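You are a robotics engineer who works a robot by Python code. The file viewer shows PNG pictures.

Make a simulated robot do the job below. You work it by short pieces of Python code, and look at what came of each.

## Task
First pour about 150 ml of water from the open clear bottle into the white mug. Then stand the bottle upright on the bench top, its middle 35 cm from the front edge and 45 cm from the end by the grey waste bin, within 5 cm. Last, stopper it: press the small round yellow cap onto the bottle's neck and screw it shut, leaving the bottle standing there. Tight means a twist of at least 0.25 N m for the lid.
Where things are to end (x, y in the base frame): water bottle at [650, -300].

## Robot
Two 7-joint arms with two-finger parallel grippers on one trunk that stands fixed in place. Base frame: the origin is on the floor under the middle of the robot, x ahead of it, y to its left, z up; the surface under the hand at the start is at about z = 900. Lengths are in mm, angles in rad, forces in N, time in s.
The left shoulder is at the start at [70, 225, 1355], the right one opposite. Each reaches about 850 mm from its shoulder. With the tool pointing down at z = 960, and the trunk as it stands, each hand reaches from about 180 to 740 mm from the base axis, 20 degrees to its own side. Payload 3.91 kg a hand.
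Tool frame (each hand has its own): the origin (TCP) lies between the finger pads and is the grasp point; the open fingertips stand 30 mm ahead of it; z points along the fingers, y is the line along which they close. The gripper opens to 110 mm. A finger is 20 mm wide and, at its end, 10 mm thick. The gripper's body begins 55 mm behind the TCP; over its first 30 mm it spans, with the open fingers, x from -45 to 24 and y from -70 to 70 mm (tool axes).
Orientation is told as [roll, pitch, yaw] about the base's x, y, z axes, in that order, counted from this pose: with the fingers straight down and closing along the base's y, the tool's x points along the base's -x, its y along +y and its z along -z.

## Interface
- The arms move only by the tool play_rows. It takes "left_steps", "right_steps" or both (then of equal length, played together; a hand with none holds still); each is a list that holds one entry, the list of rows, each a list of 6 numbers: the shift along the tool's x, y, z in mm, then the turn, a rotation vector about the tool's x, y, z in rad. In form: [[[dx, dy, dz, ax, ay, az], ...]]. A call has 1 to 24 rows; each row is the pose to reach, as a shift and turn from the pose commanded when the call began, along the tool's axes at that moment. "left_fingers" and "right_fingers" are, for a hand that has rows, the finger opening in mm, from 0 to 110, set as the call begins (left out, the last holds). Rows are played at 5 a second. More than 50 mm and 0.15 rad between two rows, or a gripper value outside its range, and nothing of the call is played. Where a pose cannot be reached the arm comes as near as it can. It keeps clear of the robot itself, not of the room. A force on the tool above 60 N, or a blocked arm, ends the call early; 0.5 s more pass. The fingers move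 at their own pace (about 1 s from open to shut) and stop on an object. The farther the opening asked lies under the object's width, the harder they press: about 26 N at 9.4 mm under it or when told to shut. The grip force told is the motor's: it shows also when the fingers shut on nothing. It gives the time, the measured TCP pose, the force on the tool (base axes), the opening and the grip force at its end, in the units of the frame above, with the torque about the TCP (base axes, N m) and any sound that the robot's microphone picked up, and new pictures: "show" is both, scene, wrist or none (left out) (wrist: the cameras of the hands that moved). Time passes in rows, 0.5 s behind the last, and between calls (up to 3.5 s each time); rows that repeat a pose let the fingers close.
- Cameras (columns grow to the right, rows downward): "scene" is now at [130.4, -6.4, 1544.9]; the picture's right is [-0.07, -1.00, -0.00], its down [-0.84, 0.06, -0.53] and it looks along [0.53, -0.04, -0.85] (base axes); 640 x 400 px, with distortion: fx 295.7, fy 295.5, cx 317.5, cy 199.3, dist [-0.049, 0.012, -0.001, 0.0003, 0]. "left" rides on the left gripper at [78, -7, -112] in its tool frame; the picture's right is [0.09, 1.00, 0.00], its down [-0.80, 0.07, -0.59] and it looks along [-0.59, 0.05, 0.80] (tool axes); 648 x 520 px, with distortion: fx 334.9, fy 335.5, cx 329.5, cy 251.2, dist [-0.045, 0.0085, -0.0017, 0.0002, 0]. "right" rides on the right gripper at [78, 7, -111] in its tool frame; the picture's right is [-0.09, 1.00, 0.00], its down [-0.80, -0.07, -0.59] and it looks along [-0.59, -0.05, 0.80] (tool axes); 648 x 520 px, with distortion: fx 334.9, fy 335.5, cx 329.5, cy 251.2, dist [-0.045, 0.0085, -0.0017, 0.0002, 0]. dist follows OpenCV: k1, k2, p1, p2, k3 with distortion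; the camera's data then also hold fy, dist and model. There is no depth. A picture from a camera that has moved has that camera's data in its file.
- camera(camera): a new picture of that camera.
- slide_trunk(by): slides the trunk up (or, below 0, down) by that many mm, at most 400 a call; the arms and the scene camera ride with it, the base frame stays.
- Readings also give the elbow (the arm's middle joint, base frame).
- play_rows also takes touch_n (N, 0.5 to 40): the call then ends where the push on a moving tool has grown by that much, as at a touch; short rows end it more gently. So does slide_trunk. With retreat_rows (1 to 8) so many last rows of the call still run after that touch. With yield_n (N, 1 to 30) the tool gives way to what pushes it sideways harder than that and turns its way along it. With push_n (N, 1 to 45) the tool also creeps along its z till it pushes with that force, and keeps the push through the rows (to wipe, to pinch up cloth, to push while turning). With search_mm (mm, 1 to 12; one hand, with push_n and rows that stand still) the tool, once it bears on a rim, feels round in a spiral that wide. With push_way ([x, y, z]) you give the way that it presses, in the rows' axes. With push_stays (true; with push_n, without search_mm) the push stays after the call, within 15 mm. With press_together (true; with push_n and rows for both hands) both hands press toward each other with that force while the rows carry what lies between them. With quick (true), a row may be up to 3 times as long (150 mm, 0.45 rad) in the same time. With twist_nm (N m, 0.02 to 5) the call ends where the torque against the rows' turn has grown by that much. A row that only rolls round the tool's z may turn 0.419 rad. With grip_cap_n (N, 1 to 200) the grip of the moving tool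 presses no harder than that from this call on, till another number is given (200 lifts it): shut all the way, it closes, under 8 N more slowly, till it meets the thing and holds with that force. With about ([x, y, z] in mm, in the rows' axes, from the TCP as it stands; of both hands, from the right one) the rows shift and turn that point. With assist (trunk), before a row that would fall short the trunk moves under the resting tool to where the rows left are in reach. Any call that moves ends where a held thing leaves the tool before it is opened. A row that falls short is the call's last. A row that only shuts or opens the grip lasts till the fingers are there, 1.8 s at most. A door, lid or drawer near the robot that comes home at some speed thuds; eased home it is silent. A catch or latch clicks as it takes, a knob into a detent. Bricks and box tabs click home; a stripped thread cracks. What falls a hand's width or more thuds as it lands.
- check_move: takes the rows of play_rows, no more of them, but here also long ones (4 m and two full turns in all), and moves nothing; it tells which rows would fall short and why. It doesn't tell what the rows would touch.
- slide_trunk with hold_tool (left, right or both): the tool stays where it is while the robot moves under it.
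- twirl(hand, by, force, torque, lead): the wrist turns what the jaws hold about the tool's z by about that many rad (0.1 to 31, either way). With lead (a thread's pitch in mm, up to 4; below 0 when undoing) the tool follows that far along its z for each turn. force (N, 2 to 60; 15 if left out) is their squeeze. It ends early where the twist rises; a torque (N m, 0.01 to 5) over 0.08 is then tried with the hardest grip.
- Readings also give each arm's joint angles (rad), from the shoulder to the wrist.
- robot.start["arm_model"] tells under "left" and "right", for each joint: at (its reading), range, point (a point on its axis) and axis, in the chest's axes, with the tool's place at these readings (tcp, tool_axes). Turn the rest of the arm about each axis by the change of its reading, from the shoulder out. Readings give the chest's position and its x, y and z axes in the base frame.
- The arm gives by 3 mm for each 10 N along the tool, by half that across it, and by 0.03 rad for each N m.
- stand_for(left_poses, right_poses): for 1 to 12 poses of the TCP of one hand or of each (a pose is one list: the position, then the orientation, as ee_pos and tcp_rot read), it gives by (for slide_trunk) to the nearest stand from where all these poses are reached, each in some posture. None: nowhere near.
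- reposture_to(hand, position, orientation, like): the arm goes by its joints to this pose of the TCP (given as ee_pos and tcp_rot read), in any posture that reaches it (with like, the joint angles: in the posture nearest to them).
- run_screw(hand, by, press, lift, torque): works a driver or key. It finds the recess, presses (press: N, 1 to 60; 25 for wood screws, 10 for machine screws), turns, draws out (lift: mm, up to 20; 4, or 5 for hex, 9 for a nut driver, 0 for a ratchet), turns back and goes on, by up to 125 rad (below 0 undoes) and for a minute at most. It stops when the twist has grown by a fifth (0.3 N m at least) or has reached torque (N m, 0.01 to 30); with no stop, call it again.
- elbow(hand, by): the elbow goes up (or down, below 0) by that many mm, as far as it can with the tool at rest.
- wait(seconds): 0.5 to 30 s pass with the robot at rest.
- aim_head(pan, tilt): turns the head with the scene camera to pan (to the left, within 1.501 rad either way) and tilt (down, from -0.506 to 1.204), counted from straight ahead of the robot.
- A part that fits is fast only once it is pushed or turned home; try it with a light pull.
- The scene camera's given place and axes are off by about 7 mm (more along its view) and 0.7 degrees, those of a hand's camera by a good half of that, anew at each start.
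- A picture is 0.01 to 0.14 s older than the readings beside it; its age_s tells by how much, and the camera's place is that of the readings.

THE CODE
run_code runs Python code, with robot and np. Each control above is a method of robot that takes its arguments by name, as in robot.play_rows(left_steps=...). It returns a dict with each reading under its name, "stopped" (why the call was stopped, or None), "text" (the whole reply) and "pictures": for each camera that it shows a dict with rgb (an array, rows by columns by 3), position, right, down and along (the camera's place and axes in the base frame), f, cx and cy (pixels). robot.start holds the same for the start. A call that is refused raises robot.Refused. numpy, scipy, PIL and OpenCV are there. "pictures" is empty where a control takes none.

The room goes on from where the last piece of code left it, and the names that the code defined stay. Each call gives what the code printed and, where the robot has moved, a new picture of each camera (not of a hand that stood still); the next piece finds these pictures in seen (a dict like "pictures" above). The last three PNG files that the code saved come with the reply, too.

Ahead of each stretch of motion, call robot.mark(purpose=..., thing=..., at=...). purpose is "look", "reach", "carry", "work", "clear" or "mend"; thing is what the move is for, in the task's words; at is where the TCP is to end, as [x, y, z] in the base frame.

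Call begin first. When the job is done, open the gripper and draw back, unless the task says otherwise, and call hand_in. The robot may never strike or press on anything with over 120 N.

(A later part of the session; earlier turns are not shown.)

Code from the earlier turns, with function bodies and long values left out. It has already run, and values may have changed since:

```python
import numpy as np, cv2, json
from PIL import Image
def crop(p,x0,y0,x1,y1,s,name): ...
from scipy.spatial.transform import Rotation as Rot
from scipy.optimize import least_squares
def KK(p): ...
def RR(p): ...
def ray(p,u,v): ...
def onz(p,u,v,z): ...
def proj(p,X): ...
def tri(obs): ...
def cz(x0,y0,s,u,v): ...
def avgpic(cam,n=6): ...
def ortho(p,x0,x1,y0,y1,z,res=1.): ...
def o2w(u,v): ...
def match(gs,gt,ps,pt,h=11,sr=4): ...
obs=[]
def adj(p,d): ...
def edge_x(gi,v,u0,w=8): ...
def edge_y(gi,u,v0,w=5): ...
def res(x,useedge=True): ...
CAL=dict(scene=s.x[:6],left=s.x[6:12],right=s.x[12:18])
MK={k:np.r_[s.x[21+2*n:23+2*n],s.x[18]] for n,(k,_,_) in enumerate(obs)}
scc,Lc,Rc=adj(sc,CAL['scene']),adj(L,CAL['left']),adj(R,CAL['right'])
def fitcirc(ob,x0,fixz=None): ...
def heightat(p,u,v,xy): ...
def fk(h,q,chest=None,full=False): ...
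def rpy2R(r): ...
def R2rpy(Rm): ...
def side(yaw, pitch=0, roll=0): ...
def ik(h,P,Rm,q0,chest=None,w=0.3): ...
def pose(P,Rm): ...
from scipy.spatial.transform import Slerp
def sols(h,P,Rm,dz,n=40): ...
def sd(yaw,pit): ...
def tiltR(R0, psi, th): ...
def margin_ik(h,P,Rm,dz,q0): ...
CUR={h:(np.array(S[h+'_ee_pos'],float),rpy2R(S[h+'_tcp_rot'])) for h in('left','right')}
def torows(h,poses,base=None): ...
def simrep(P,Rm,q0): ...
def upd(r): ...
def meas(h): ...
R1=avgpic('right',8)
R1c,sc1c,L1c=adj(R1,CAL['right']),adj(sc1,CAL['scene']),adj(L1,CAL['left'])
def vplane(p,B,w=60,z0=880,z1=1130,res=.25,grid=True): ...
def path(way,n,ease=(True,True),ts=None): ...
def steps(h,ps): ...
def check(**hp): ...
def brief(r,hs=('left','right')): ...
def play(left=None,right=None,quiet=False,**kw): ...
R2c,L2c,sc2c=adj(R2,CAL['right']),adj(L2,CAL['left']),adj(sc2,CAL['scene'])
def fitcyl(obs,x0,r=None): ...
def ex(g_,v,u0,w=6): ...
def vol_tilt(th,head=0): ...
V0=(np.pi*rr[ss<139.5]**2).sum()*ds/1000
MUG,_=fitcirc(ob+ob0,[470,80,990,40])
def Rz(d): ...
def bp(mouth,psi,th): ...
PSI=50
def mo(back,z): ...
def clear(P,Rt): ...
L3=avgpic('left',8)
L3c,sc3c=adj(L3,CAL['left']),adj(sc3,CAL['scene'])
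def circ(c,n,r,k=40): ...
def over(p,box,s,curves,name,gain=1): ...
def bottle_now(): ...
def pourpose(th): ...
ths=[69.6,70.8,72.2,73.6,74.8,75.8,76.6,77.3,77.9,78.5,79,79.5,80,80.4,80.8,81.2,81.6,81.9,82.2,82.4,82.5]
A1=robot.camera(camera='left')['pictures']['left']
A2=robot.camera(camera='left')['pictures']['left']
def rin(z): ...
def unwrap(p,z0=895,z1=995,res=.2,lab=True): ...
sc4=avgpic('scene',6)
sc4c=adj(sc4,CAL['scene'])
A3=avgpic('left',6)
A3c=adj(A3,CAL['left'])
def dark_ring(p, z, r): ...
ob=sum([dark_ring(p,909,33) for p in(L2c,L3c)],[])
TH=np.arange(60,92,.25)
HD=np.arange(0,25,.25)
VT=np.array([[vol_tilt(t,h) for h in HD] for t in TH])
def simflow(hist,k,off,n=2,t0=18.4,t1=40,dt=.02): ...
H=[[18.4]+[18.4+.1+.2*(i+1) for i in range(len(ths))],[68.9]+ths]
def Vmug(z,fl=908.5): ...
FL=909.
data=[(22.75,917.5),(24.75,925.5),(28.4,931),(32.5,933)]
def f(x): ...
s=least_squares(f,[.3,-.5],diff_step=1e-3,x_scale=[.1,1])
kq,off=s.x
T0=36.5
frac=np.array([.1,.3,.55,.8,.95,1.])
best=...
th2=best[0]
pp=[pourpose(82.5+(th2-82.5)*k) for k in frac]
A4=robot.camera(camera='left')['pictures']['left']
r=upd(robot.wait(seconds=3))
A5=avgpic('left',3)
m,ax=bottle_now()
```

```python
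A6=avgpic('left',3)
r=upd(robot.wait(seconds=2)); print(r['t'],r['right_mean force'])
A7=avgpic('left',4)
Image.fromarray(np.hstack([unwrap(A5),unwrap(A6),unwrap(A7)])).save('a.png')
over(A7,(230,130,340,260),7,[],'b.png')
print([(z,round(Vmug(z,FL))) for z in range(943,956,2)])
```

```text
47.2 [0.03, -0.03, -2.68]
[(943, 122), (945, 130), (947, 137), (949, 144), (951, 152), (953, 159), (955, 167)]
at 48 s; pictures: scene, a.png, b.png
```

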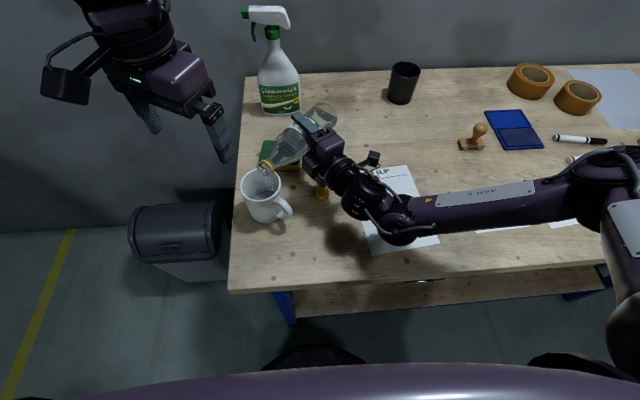

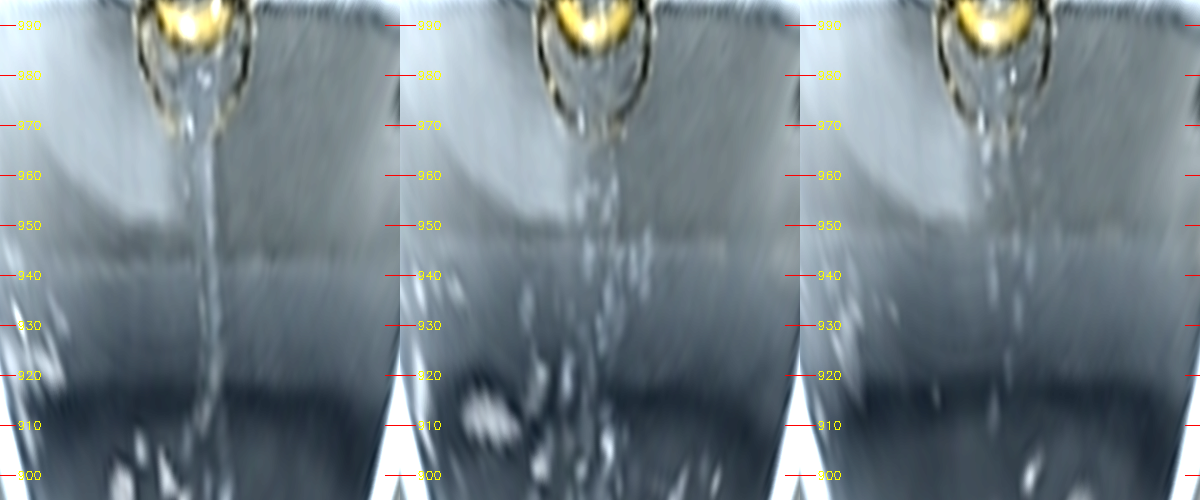

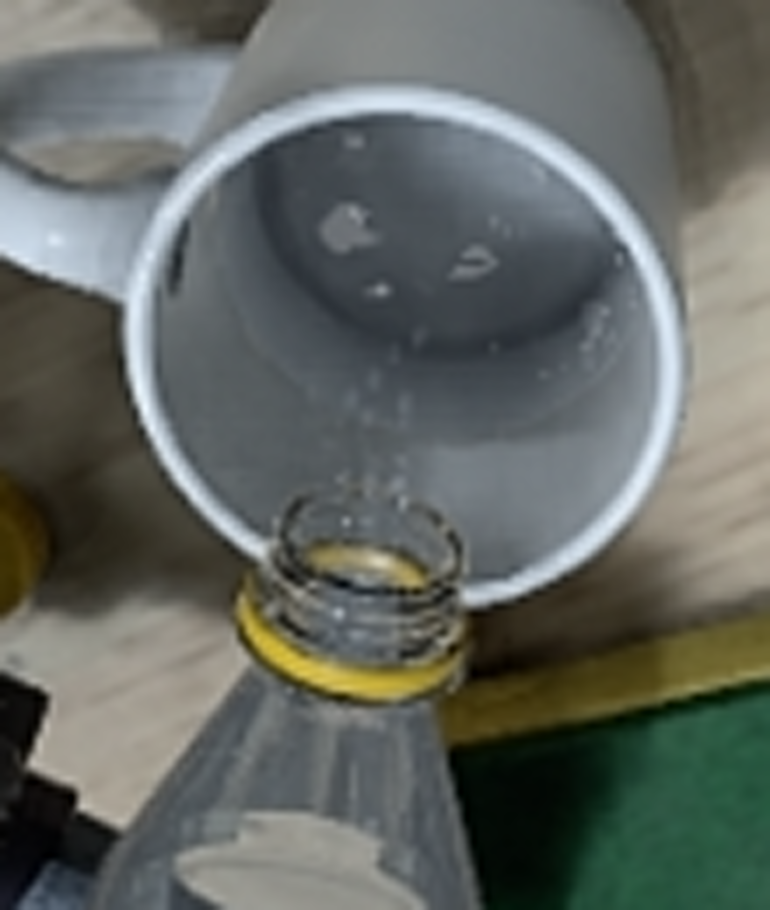

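```python
Bt=None
for cand in ([645,-295],[640,-290],[635,-285],[630,-280]):
    t1=robot.check_move(right_steps=[torows('right',[bp([600,-100,1150],30,0),(np.array([520,-120,1050]),sd(30,80)),(np.r_[cand,1165],sd(0,90)),(np.r_[cand,1125],sd(0,90))])])['text']
    t2=robot.check_move(left_steps=[torows('left',[(np.array([490,-20,1120]),sd(-40,55)),(np.r_[np.array(cand)+[-65,65],1030],sd(-43,22)),(np.r_[np.array(cand)+[-3,3],1005],sd(-43,22))])])['text']
    print(cand,t1,'|',t2)
    if 'every row' in t1 and 'every row' in t2: Bt=np.array(cand,float); break
if Bt is None: Bt=np.array([635.,-285])
PY=8
way=[CUR['right'],pourpose(76),bp(mo(22,1060),PSI,63),bp(mo(75,1110),46,38),bp([610,-105,1143],30,10),bp([Bt[0]-4,Bt[1]+45,1138],13,0),bp([*Bt,1118],PY,0)]
pb=path(way,24,ts=[0,.5,1,1.8,2.7,3.6,4.1])
cl=[clear(*p) for p in pb]; print({k:min(c[k] for c in cl) for k in('body','cam','bottle','mug')},steps('right',pb))
txt=robot.check_move(right_steps=[torows('right',pb)])['text']; print(txt)
if 'every row' in txt and steps('right',pb)[1]<.15 and min(c['mug'] for c in cl)>8 and min(c['bottle'] for c in cl)>903:
    robot.mark(purpose='carry',thing='open clear bottle',at=[float(a) for a in pb[-1][0]])
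    r=play(right=pb)
    A8=avgpic('left',8); Image.fromarray(np.hstack([unwrap(L3),unwrap(A7),unwrap(A8)])).save('a.png')
    over(A8,(200,100,380,280),5,[],'b.png')
```

```text
[645, -295] every row is in reach | left hand would fall short: row 2, 3 (row 2: the arm would meet the other arm; short by 89.0 mm and 0.209 rad; the last pose is in reach with the trunk moved by -50.0 mm; with assist the robot looks for a place from which the rows are in reach)
[640, -290] every row is in reach | left hand would fall short: row 2, 3 (row 2: the arm would meet the other arm; short by 84.0 mm and 0.209 rad; the last pose is in reach with the trunk moved by -50.0 mm; with assist the robot looks for a place from which the rows are in reach)
[635, -285] every row is in reach | left hand would fall short: row 2, 3 (row 2: the arm would meet the other arm; short by 80.0 mm and 0.209 rad; another posture of the arm reaches the last pose; with assist the robot looks for a place from which the rows are in reach)
[630, -280] every row is in reach | left hand would fall short: row 2, 3 (row 2: the arm would meet the other arm; short by 75.0 mm and 0.192 rad; another posture of the arm reaches the last pose; with assist the robot looks for a place from which the rows are in reach)
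{'body': 932, 'cam': 931, 'bottle': 906, 'mug': 10} (np.float64(27.6), 0.131)
every row is in reach
t 57.3 stopped None chest [5.8, 0.2, 1285.7]
  right [631.9, -284.4, 996.3] [-0.016, -1.255, 0.156] F [-0.9, 0.8, -1.5] T [0.0, 0.0, -0.01] open 60.6 17.7 q [1.038, 1.168, -1.642, 1.768, 0.314, -0.45, 1.37] el [186.5, -492.9, 1212.2]
   {"right joints allow a turn about the tool's z of": [1.745, -4.712]}
at 57 s; pictures: scene, right, a.png, b.png
```

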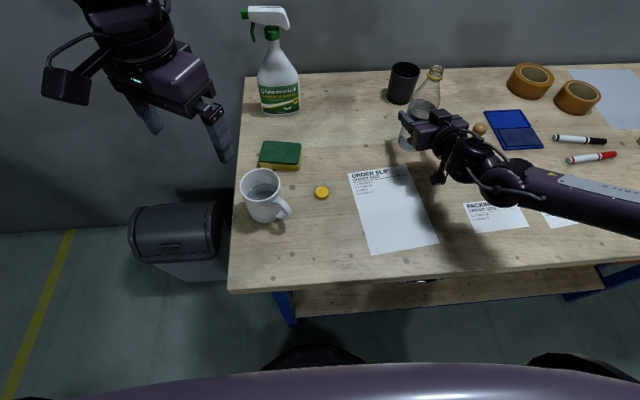

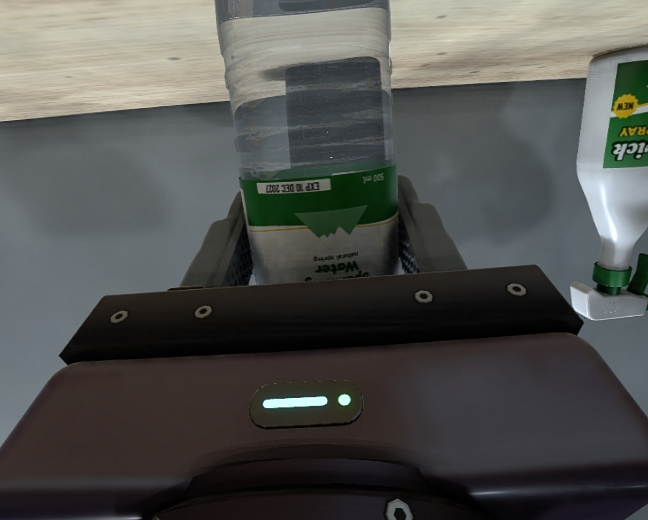

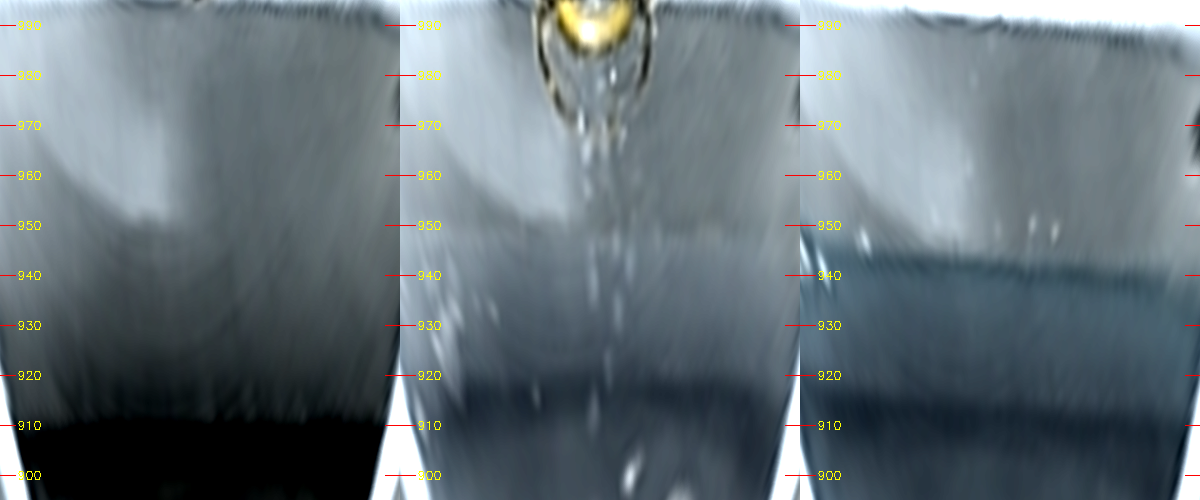

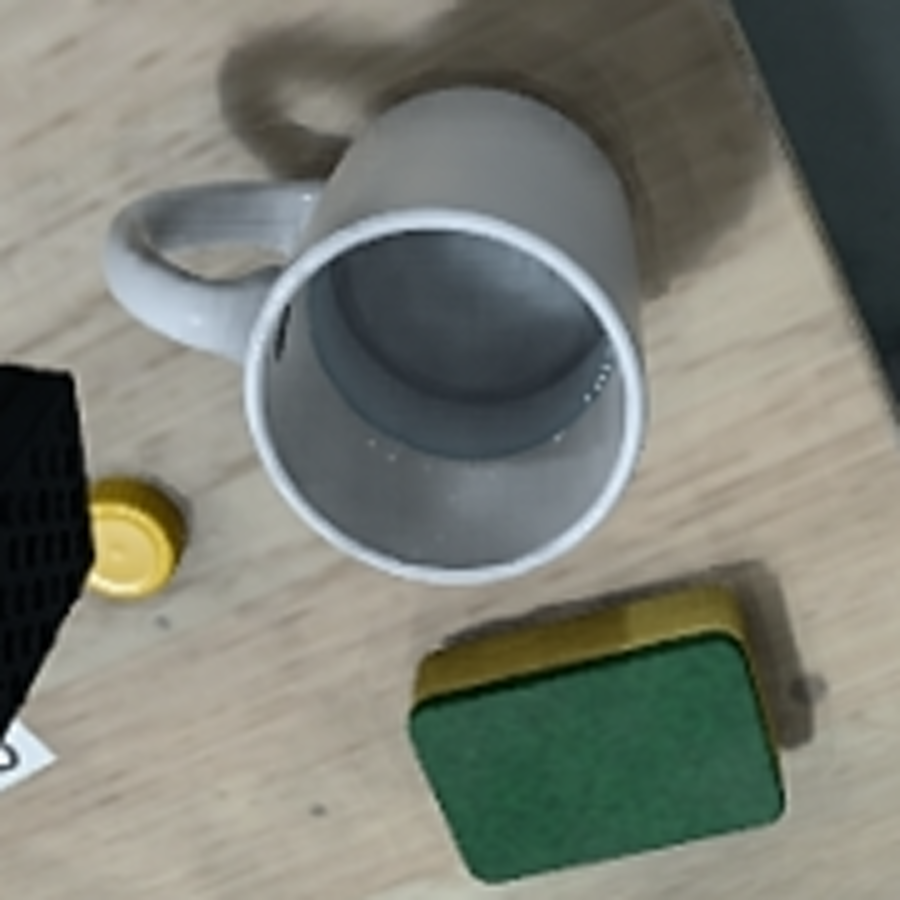

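```python
r=upd(robot.wait(seconds=3)); print(r['t'],r['right_mean force'],r['left_mean force'],r['left_ee_pos'],r['left_tcp_rot'])
A9=avgpic('left',8); A9c=adj(A9,CAL['left']); sc5=avgpic('scene',10); sc5c=adj(sc5,CAL['scene'])
def ringpts(p,c,r,mode,a0=0,a1=360,w=3,st=10):
    g_=cv2.cvtColor(p['rgb'],cv2.COLOR_RGB2GRAY).astype(np.float32); out=[]
    d=MUG[:2]-p['position'][:2]; ab=np.arctan2(d[1],d[0])
    for a in ab+np.radians(np.arange(a0,a1,st)):
        rs=np.arange(r-w,r+w,.05); X=np.c_[c[0]+rs*np.cos(a),c[1]+rs*np.sin(a),np.full(len(rs),c[2])]; uv=proj(p,X).astype(np.float32)
        if uv[:,1].min()<1: continue
        v=cv2.remap(g_,uv[None,:,0],uv[None,:,1],cv2.INTER_CUBIC)[0]
        from scipy.ndimage import gaussian_filter1d as gf
        v=gf(v,6); k=v.argmax() if mode=='max' else gf(np.gradient(v),4).argmax()
        if 3<k<len(rs)-4: out.append((p,*uv[k]))
    return out
for nm,p in [('L3',L3c),('A7',adj(A7,CAL['left'])),('A8',adj(A8,CAL['left'])),('A9',A9c)]:
    print(nm,p['position'],'rim',fitcirc(ringpts(p,MUG[:3],37.7,'max'),MUG,MUG[2]),'inner',fitcirc(ringpts(p,MUG[:3],35.7,'up'),MUG,MUG[2])[0])
we=ringpts(A9c,np.r_[MUG[:2],945],34.5,'up',-80,81,3.5,8)
for z in (943,946,949): print(fitcirc(we,[472,74,z,34],z))
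Image.fromarray(np.hstack([unwrap(A7),unwrap(A8),unwrap(A9)])).save('a.png')
over(sc5c,(236,155,296,225),14,[circ(np.r_[MUG[:2],948],[0,0,1],34.5),circ(MUG[:3],[0,0,1],37.7)],'b.png',1.2)
crop(sc5,390,55,470,160,10,'c.png')
```

```text
60.3 [0.06, 0.03, -2.59] [0.0, 0.14, -0.16] [428.9, 140.1, 1191.4] [0.005, -0.001, -0.522]
L3 [ 360.85  171.76 1300.08] rim (array([472.98,  73.55, 993.38,  37.91]), np.float64(1.0990653088041569)) inner [472.98  73.85 993.38  36.32]
A7 [ 360.75  171.86 1300.18] rim (array([472.7 ,  73.84, 993.38,  37.74]), np.float64(3.360565950649409)) inner [472.68  74.27 993.38  36.12]
A8 [ 359.55  172.07 1300.17] rim (array([471.62,  75.92, 993.38,  37.9 ]), np.float64(0.4795527593817397)) inner [471.5   75.97 993.38  36.05]
A9 [ 359.55  172.07 1300.17] rim (array([471.58,  75.88, 993.38,  37.89]), np.float64(0.4545194004741404)) inner [471.47  75.92 993.38  36.06]
(array([472.89,  74.57, 943.  ,  34.26]), np.float64(1.1468728763266824))
(array([471.94,  75.39, 946.  ,  33.98]), np.float64(1.137239982477638))
(array([470.99,  76.21, 949.  ,  33.69]), np.float64(1.1276070961673383))
at 60 s; pictures: scene, a.png, b.png, c.png
```

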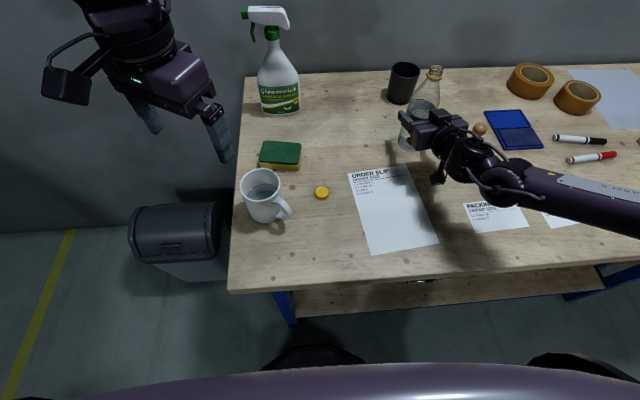

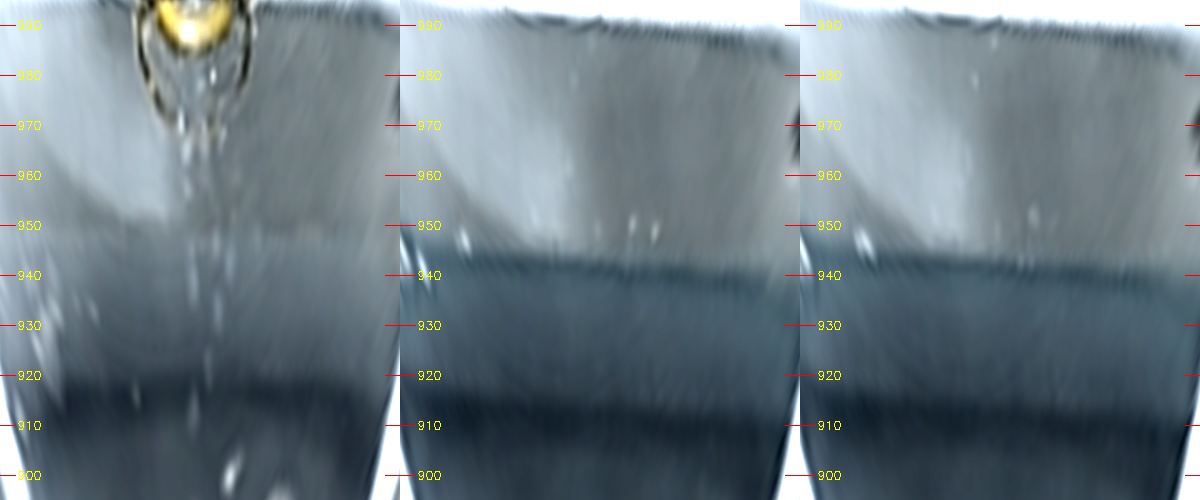

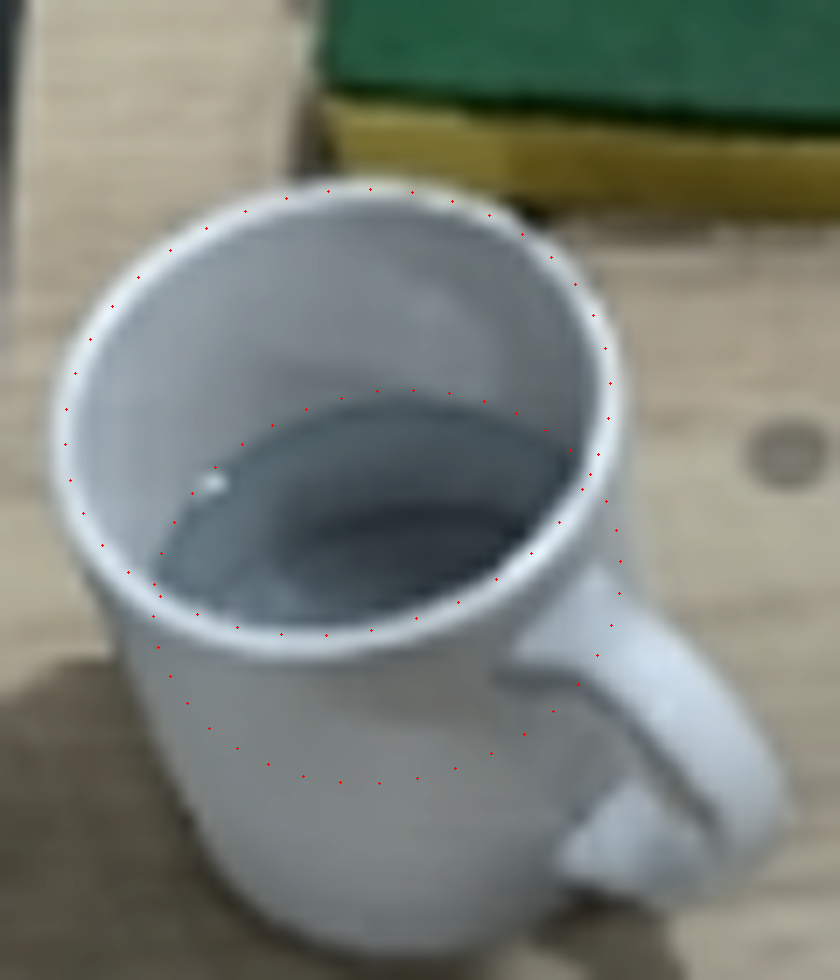

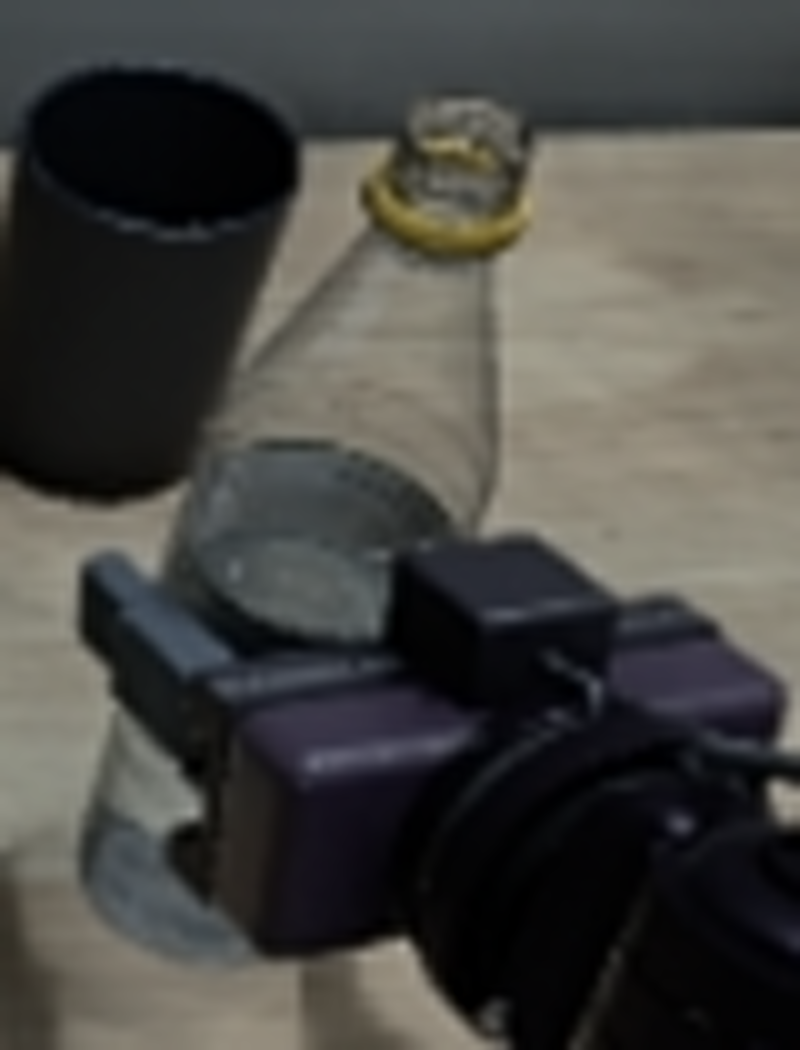

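```python
m,ax=bottle_now(); print(m,ax)
print('ring',heightat(sc5c,*cz(390,55,10,446,205),m[:2]))
def wallhit(p,u,v,c,r):
    o_,d=ray(p,u,v); w=o_[:2]-c[:2]; a=d[:2]@d[:2]; b=w@d[:2]; t=(-b+np.sqrt(b*b-a*(w@w-r*r)))/a; return o_+t*d
for q in [(300,442),(360,455),(250,447)]: print('label top',wallhit(sc5c,*cz(390,55,10,*q),m,31.5)[2])
for q in [(290,535),(335,545),(240,542)]: print('water',wallhit(sc5c,*cz(390,55,10,*q),m,30.8)[2])
over(sc5c,(400,90,445,125),22,[],'a.png',1.7)
for cand in ([645,-295],[640,-290],[635,-285]):
    print(cand,robot.check_move(right_steps=[torows('right',[(np.array([540,-295,1010]),sd(8,25)),(np.array([500,-100,1000]),sd(30,80)),(np.r_[cand,1165],sd(0,90)),(np.r_[cand,1125],sd(0,90))])])['text'])
```

```text
[ 634.83 -284.21 1119.  ] [-0.  0.  1.]
ring [ 634.85 -284.18 1101.52]
label top 1017.1885132035095
label top 1016.6125593372911
label top 1017.134961038369
water 991.1894689489131
water 991.6754543027562
water 988.7508854581979
[645, -295] every row is in reach
[640, -290] every row is in reach
[635, -285] every row is in reach
at 60 s; pictures: scene, a.png
```

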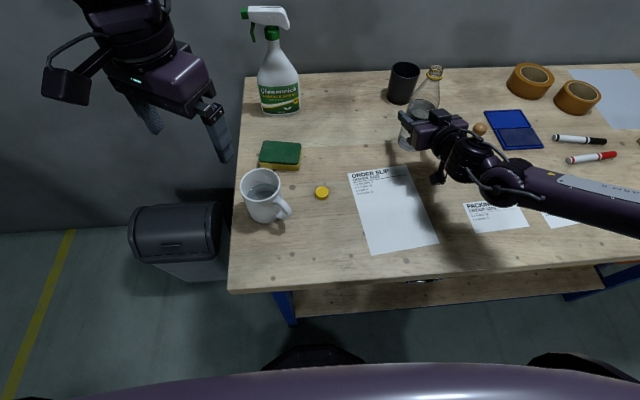

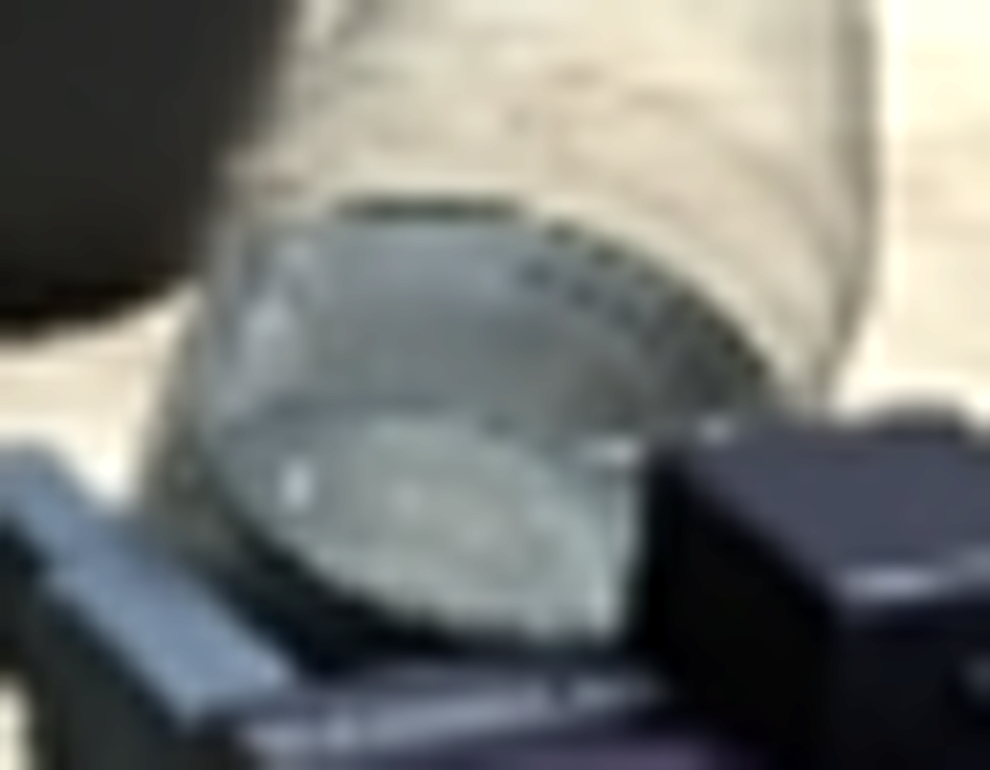

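```python
Bt=np.array([641.,-291.])
pd=[bp([638,-288,1117],PY,0),bp([*Bt,1115.5],PY,0)]+[bp([*Bt,z],PY,0) for z in(1114,1112.5,1111,1109.5,1108,1106.5,1105)]
robot.mark(purpose='carry',thing='open clear bottle',at=[float(a) for a in bp([*Bt,1111],PY,0)[0]])
r=play(right=pd,touch_n=3.5); print(bottle_now())
```

```text
t 62.2 stopped stopped in row 7 (right hand): the force on the tool changed by as much as was asked; the commanded pose now lies on the row's line, as far along as the tool got chest [5.8, 0.3, 1285.7]
  right [637.1, -290.5, 989.3] [-0.016, -1.254, 0.156] F [-0.6, 0.5, -2.1] T [0.0, 0.0, 0.01] open 60.6 17.1 q [1.03, 1.157, -1.637, 1.731, 0.312, -0.426, 1.377] el [191.1, -493.7, 1208.6]
   {"right joints allow a turn about the tool's z of": [1.745, -4.712], 'stopped in row 7 (right hand)': "the force on the tool changed by as much as was asked; the commanded pose now lies on the row's line, as far along as the tool got"}
(array([ 640.06, -290.2 , 1111.9 ]), array([-0.,  0.,  1.]))
at 62 s; pictures: scene, right
```

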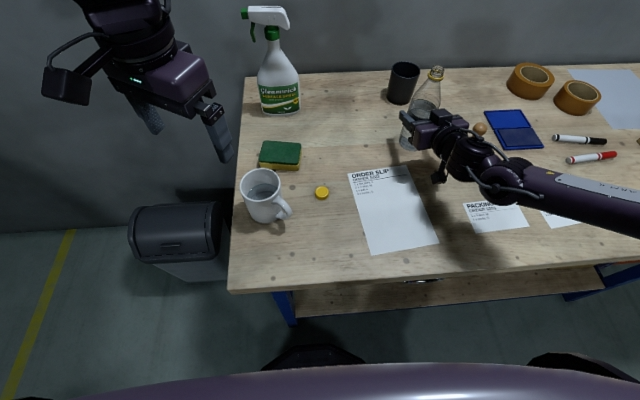

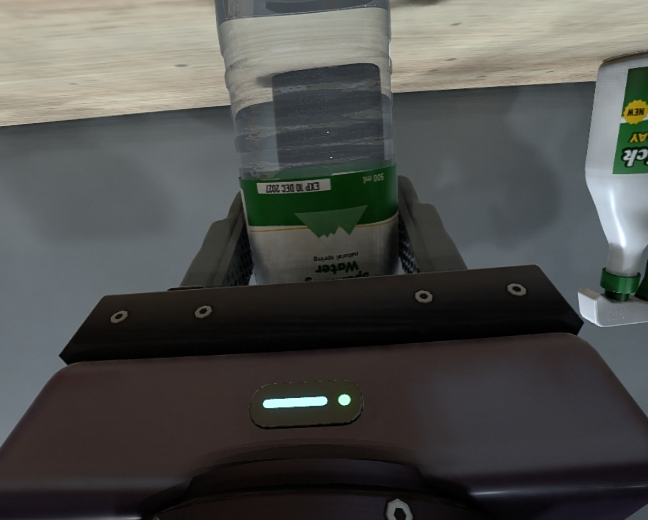

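```python
def Rd(yaw,pit=90): return sd(yaw,pit)
P_,R_=bp([*Bt,1111.6],PY,0); a8=np.array([np.cos(np.radians(PY)),np.sin(np.radians(PY)),0])
CUR['right']=(P_.copy(),R_.copy())
CAP=np.array([499.7,-50.,910]); CY=125
rel=(P_-[0,0,.8],R_)
way=[rel,(P_-45*a8+[0,0,3],R_),(P_-95*a8+[0,5,18],sd(14,26)),(np.array([505,-215,1030]),sd(45,52)),(np.array([498,-105,1010]),sd(90,78)),(np.r_[CAP[:2],965],sd(CY,90))]
pk=path(way,24,ts=[0,.4,.85,1.9,3.1,4.1])
def gap(P,Rt,c,r,ztop):
    pts=np.array([[x,y,z] for x in(-10,10) for y in(-58,-45,45,58) for z in(30,0,-30)]+[[x,y,z] for x in(-45,0,24) for y in(-72,-36,0,36,72) for z in(-55,-90,-130)]+[[78+a,b,-111+c_] for a in(-20,20) for b in(-25,25) for c_ in(-20,20)])@Rt.T+P
    return round(np.hypot(np.maximum(np.hypot(*(pts[:,:2]-c).T)-r,0),np.maximum(pts[:,2]-ztop,0)).min()),round(pts[:,2].min())
for p in pk: print(p[0].round(0),gap(*p,Bt,32.5,1112),gap(*p,MUG[:2],70,994)[0])
check(right=pk)
```

```text
[ 632. -292.  988.] (13, 923) 243
[ 621. -294.  989.] (13, 924) 243
[ 606. -296.  990.] (12, 925) 243
[ 586. -298.  993.] (17, 929) 243
[ 562. -299. 1000.] (28, 942) 244
[ 544. -299. 1007.] (39, 959) 248
[ 533. -294. 1013.] (41, 975) 242
[ 523. -280. 1019.] (41, 992) 225
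[ 515. -261. 1024.] (39, 997) 204
[ 509. -239. 1028.] (45, 999) 183
[ 506. -219. 1030.] (56, 1000) 165
[ 504. -202. 1030.] (59, 999) 150
[ 502. -182. 1028.] (72, 997) 137
[ 500. -162. 1025.] (77, 993) 124
[ 499. -143. 1021.] (83, 989) 113
[ 498. -125. 1016.] (96, 985) 104
[ 498. -109. 1011.] (102, 980) 96
[ 498.  -95. 1006.] (101, 974) 90
[498. -83. 998.] (107, 967) 80
[498. -72. 990.] (117, 959) 66
[499. -63. 981.] (130, 950) 51
[499. -56. 973.] (141, 943) 38
[499. -52. 968.] (146, 938) 30
[500. -50. 965.] (148, 935) 26
{'right': (np.float64(24.9), 0.155)} every row is in reach
at 62 s; pictures: scene
```

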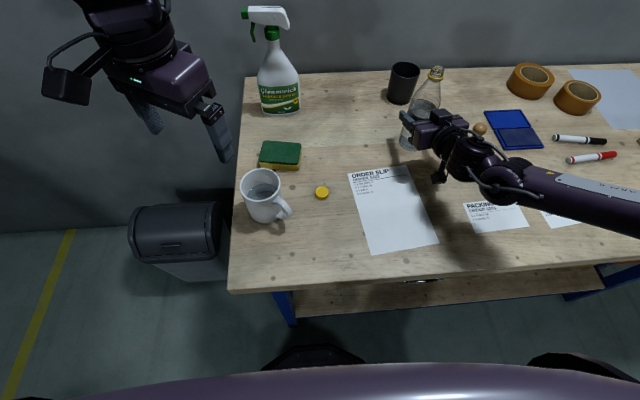

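```python
CY=120
way[-1]=(np.r_[CAP[:2],965],sd(CY,90)); way[3]=(np.array([505,-215,1030]),sd(44,51)); way[4]=(np.array([498,-105,1010]),sd(88,77))
pk=path(way,24,ts=[0,.36,.78,1.9,3.1,4.1]); print(steps('right',pk))
assert steps('right',pk)[1]<.149
robot.mark(purpose='clear',thing='open clear bottle',at=[float(a) for a in rel[0]])
r=play(right=[rel,rel],right_fingers=95)
if r['right_opening']>88:
    robot.mark(purpose='reach',thing='small round yellow cap',at=[float(CAP[0]),float(CAP[1]),965.])
    r=play(right=pk)
```

```text
(np.float64(26.3), 0.154)
Traceback (most recent call last):
  File "code32", line 5, in <module>
    assert steps('right',pk)[1]<.149
           ^^^^^^^^^^^^^^^^^^^^^^^^^
AssertionError
at 62 s; pictures: none, as the robot has not moved
```

```python
pk=path(way,24,ts=[0,.34,.78,2.05,3.25,4.15]); print(steps('right',pk))
assert steps('right',pk)[1]<.149
robot.mark(purpose='clear',thing='open clear bottle',at=[float(a) for a in rel[0]])
r=play(right=[rel,rel],right_fingers=95)
if r['right_opening']>88:
    robot.mark(purpose='reach',thing='small round yellow cap',at=[float(CAP[0]),float(CAP[1]),965.])
    r=play(right=pk)
```

```text
(np.float64(25.0), 0.156)
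Traceback (most recent call last):
  File "code33", line 3, in <module>
    assert steps('right',pk)[1]<.149
           ^^^^^^^^^^^^^^^^^^^^^^^^^
AssertionError
at 62 s; pictures: none, as the robot has not moved
```

```python
def even(start,way,n,ts=None,vp=35.,vr=.15,ease=(True,True),a=.18):
    d=[start]+path(way,400,ease=(False,False),ts=ts)
    c=np.array([((np.linalg.norm(d[i+1][0]-d[i][0])/vp)**4+(Rot.from_matrix(d[i+1][1]@d[i][1].T).magnitude()/vr)**4)**.25 for i in range(400)]); s=np.r_[0,np.cumsum(c+1e-9)]; s/=s[-1]
    u=np.linspace(0,1,401); v=np.ones_like(u)
    if ease[0]: v*=np.sin(np.pi/2*np.clip((u+.02)/a,0,1))
    if ease[1]: v*=np.sin(np.pi/2*np.clip((1.02-u)/a,0,1))
    e=np.r_[0,np.cumsum((v[1:]+v[:-1])/2)]; e/=e[-1]; t=np.interp(np.arange(1,n+1)/n,u,e)
    Ps=np.array([p for p,_ in d]); sl=Slerp(s,Rot.from_matrix([m for _,m in d]))
    return [(np.array([np.interp(k,s,Ps[:,j]) for j in range(3)]),sl(min(k,1)).as_matrix()) for k in t]
pk=even(rel,way,24,ts=[0,.4,.85,1.9,3.1,4.1]); print(steps('right',pk),min(gap(*p,Bt,32.5,1112)[0] for p in pk),min(gap(*p,Bt,32.5,1112)[1] for p in pk))
assert steps('right',pk)[1]<.149 and min(gap(*p,Bt,32.5,1112)[0] for p in pk)>10
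robot.mark(purpose='clear',thing='open clear bottle',at=[float(a) for a in rel[0]])
r=play(right=[rel,rel],right_fingers=95)
if r['right_opening']>88:
    robot.mark(purpose='reach',thing='small round yellow cap',at=[float(CAP[0]),float(CAP[1]),965.])
    r=play(right=pk)
```

```text
(np.float64(27.1), 0.122) 12 923
t 63.1 stopped None chest [5.4, 0.4, 1285.8]
  right [639.0, -290.3, 987.1] [-0.014, -1.251, 0.154] F [-0.2, -0.5, -0.4] T [0.02, -0.01, 0.0] open 94.6 0.0 q [1.028, 1.154, -1.635, 1.728, 0.312, -0.424, 1.377] el [184.0, -492.4, 1213.3]
   {"right joints allow a turn about the tool's z of": [1.745, -4.712]}
t 68.9 stopped None chest [6.7, 0.7, 1285.2]
  right [498.4, -50.2, 964.2] [-0.001, 0.0, 2.098] F [-0.3, 1.3, -0.1] T [-0.03, 0.04, -0.05] open 94.6 0.0 q [1.738, 0.271, -1.983, 1.518, -1.21, 0.175, 0.723] el [362.5, -289.4, 1325.0]
   {"right joints allow a turn about the tool's z of": [2.269, -4.014]}
at 69 s; pictures: scene, right
```

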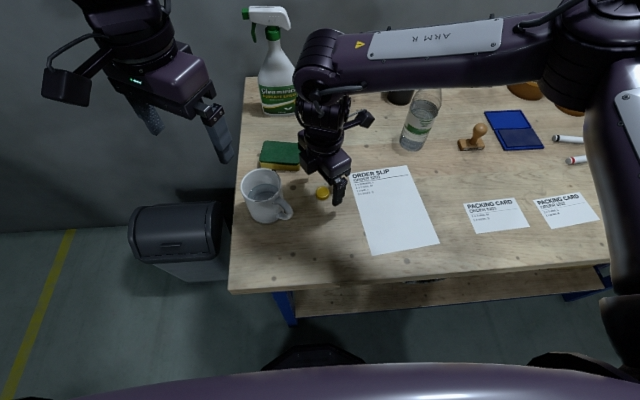

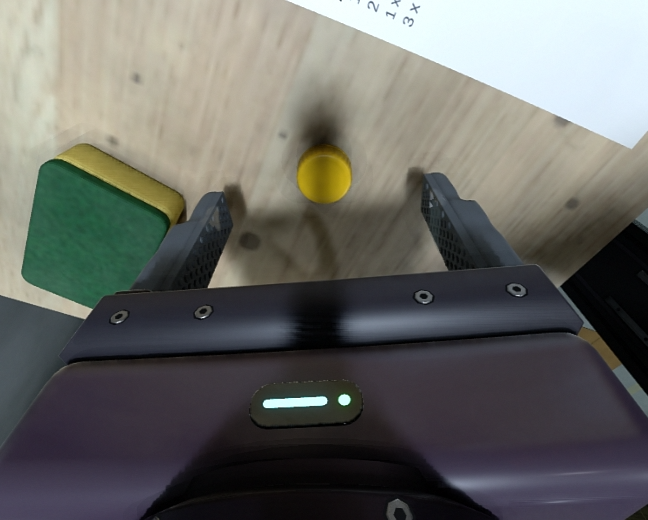

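```python
R4=avgpic('right',6); R4c=adj(R4,CAL['right']); Pm4,Rm4=meas('right')
crop(R4,270,120,380,220,9,'a.png')
def fingercrop(p,boxes,s=10,gain=1.8):
    return np.hstack([np.clip(cv2.resize(p['rgb'][y0:y0+70,x0:x0+50],None,fx=s,fy=s,interpolation=cv2.INTER_CUBIC)*float(gain),0,255).astype(np.uint8) for x0,y0 in boxes])
Image.fromarray(fingercrop(R4,[(195,180),(410,165)])).save('b.png')
Image.fromarray(fingercrop(R1,[(180,180),(425,165)])).save('c.png')
for k,uv in dict(k1=(250,241),k7=(136,78),c1=(633,148)).items(): print(k,MK[k],onz(R4c,*uv,898.5),onz(R4,*uv,898.5))
for k in('k1','k7','c1'): print(k,proj(R4c,MK[k]))
```

```text
k1 [525.41  15.68 898.12] [524.21  14.16 898.5 ] [526.64  12.23 898.5 ]
k7 [606.2  -55.54 898.12] [607.31 -58.08 898.5 ] [606.99 -57.3  898.5 ]
c1 [ 555.35 -114.94  898.12] [ 342.63 -142.88  898.5 ] [ 353.01 -139.21  898.5 ]
k1 [[247.74 241.74]]
k7 [[137.93  83.8 ]]
c1 [[269.97   5.23]]
at 69 s; pictures: a.png, b.png, c.png
```

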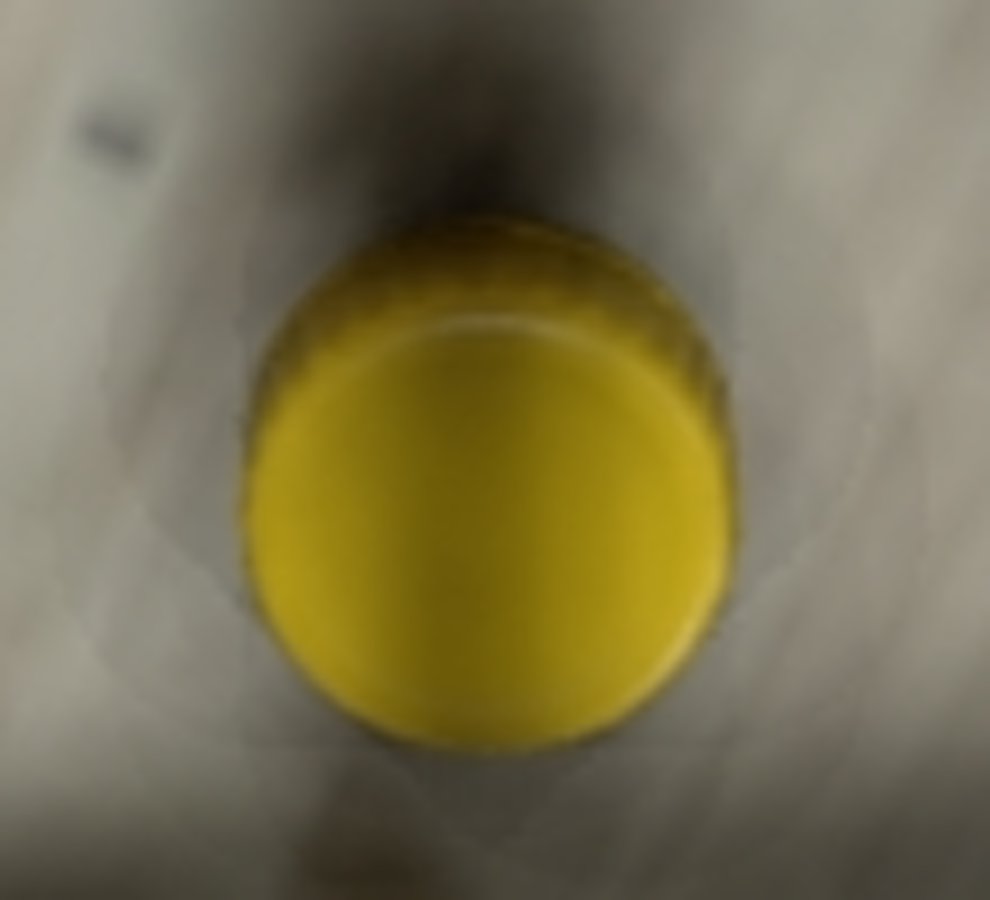

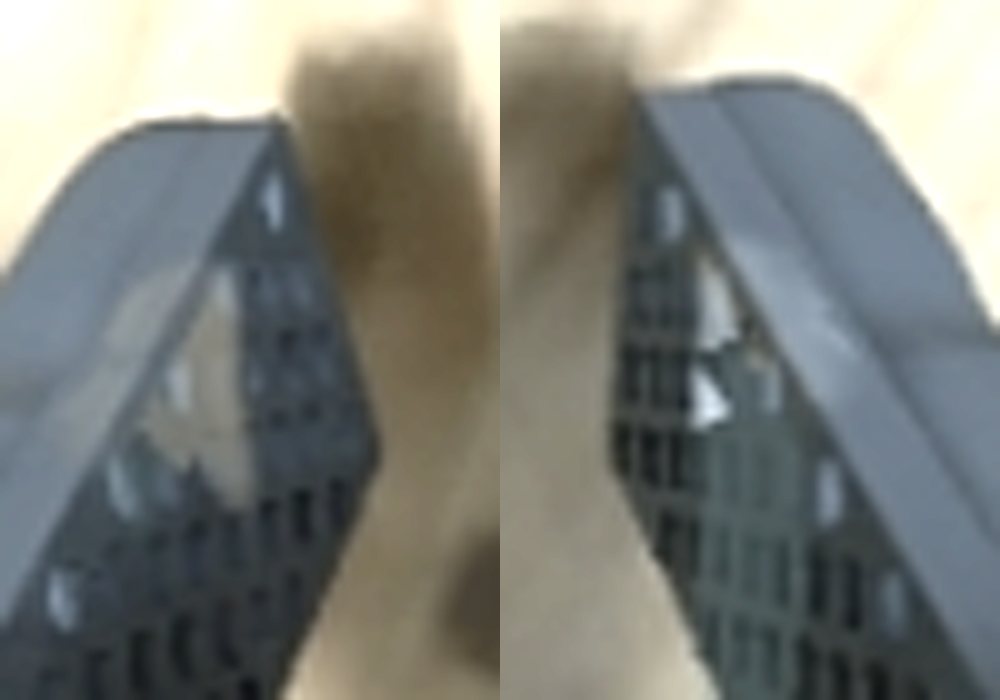

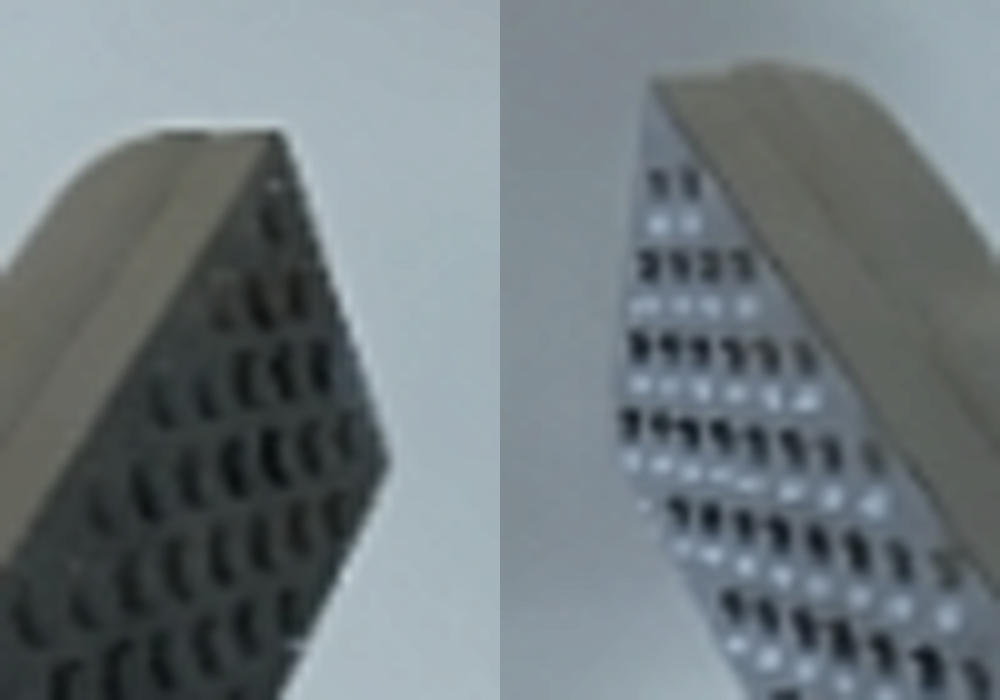

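```python
def toolcam(p,Pm,Rm):
    q=dict(p); q['position']=Rm.T@(p['position']-Pm)
    for k in('right','down','along'): q[k]=Rm.T@p[k]
    return q
RT=toolcam(R4,Pm4,Rm4); print(RT['position'],RT['right'],RT['down'],RT['along'])
tips=[([10,-47.3,30],cz(195,180,10,279,120)),([-10,-47.3,30],cz(195,180,10,381,452)),([10,47.3,30],cz(410,165,10,140,92)),([-10,47.3,30],cz(410,165,10,110,462)),
([10,-55,30],cz(180,180,10,279,130)),([-10,-55,30],cz(180,180,10,391,462)),([10,55,30],cz(425,165,10,150,78)),([-10,55,30],cz(425,165,10,118,465))]
for nm,d in(('raw',np.zeros(6)),('cal',CAL['right'])):
    q=adj(RT,d); print(nm,[(proj(q,X)[0]-uv).round(1).tolist() for X,uv in tips])
def res2(x):
    r=list(res(x[:-2]))
    q=adj(RT,x[12:18])
    for X,uv in tips: r+=list((proj(q,np.array(X)*[x[-2],1,1]+[0,0,x[-1]])[0]-uv)/.4)
    q4=adj(R4,x[12:18]); ks=[k for k,_,_ in obs]
    for k,uv in dict(k1=(250,241),k7=(136,78)).items():
        n=ks.index(k); r+=list((proj(q4,[*x[21+2*n:23+2*n],x[18]])[0]-uv)/2.)
    return np.array(r+[(x[-2]-1)/.05,x[-1]/1.])
xs=np.r_[CAL['scene'],CAL['left'],CAL['right'],898.1,149.5,298,np.concatenate([MK[k][:2] for k,_,_ in obs]),1,0]
s2=least_squares(res2,xs,loss='soft_l1',f_scale=2,x_scale='jac'); x=s2.x
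print(s2.cost,x[18:21],x[-2:]); 
for i in range(3): print(x[6*i:6*i+3],np.degrees(x[6*i+3:6*i+6]))
CAL2=dict(scene=x[:6],left=x[6:12],right=x[12:18])
q=adj(RT,CAL2['right']); print([(proj(q,np.array(X)*[x[-2],1,1]+[0,0,x[-1]])[0]-uv).round(1).tolist() for X,uv in tips])
top=[cz(270,120,9,*a) for a in[(245,520),(275,630),(370,728),(490,754),(610,728),(705,640),(737,520)]]
bot=[cz(270,120,9,*a) for a in[(262,370),(320,285),(400,232),(490,215),(590,238),(670,295),(715,360)]]
for nm,C in(('cal',CAL),('cal2',CAL2)):
    p=adj(R4,C['right']); zt=898.1 if nm=='cal' else x[18]
    def f(y): return [np.hypot(*(onz(p,*uv,y[2])[:2]-y[:2]))-y[3] for uv in top]+[np.hypot(*(onz(p,*uv,zt)[:2]-y[:2]))-y[3] for uv in bot]
    s=least_squares(f,[500,-50,910,15]); print(nm,s.x,np.abs(s.fun).max(),'tool',Rm4.T@(s.x[:3]-Pm4))
```

```text
[  79.73    6.84 -113.81] [-0.09  1.   -0.  ] [-0.8  -0.07 -0.59] [-0.59 -0.05  0.8 ]
raw [[7.1, 5.6], [7.1, 7.3], [5.7, 7.4], [5.2, 7.4], [6.5, 5.9], [6.5, 7.4], [6.3, 7.5], [4.9, 6.0]]
cal [[4.8, 2.8], [4.6, 3.4], [-4.8, 4.4], [-4.4, 3.2], [4.8, 3.1], [4.5, 3.5], [-4.9, 4.5], [-5.3, 1.7]]
38.87066984007647 [894.49 149.25 299.18] [ 0.96 -0.82]
[ 3.91 -1.11 17.34] [-0.64  0.35  0.03]
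[-0.05 -0.98  7.72] [-0.05 -0.12  0.15]
[1.31 5.46 0.54] [0.61 0.52 0.21]
[[0.5, -0.6], [0.5, 0.7], [-0.2, 0.4], [-0.2, -0.1], [-0.1, -0.2], [-0.3, 0.9], [0.4, 0.5], [-0.5, -1.6]]
cal [499.85 -53.35 911.41  15.36] 0.33585827862772355 tool [ 3.46  0.38 52.79]
cal2 [498.19 -49.72 907.69  15.26] 0.32593883475096774 tool [-0.52 -0.   56.51]
at 69 s; pictures: none, as the robot has not moved
```

```python
Rc_=sd(CY,90); cx=np.array([499.9,-50.4])
pdn=[(np.r_[cx,z],Rc_) for z in(960,955,950,945,940,936,933.5,932)]
robot.mark(purpose='reach',thing='small round yellow cap',at=[499.9,-50.4,932.])
r=play(right=pdn,right_fingers=46,touch_n=4)
R5=avgpic('right',6); crop(R5,260,150,390,260,8,'a.png')
```

```text
t 71.0 stopped None chest [5.7, 1.0, 1283.5]
  right [499.7, -50.2, 932.2] [0.002, 0.001, 2.097] F [-0.2, 0.2, -0.4] T [-0.04, -0.01, 0.01] open 45.5 0.0 q [1.695, 0.244, -2.037, 1.48, -1.145, 0.155, 0.716] el [365.0, -279.7, 1310.9]
   {"right joints allow a turn about the tool's z of": [2.443, -4.014]}
at 71 s; pictures: scene, right, a.png
```

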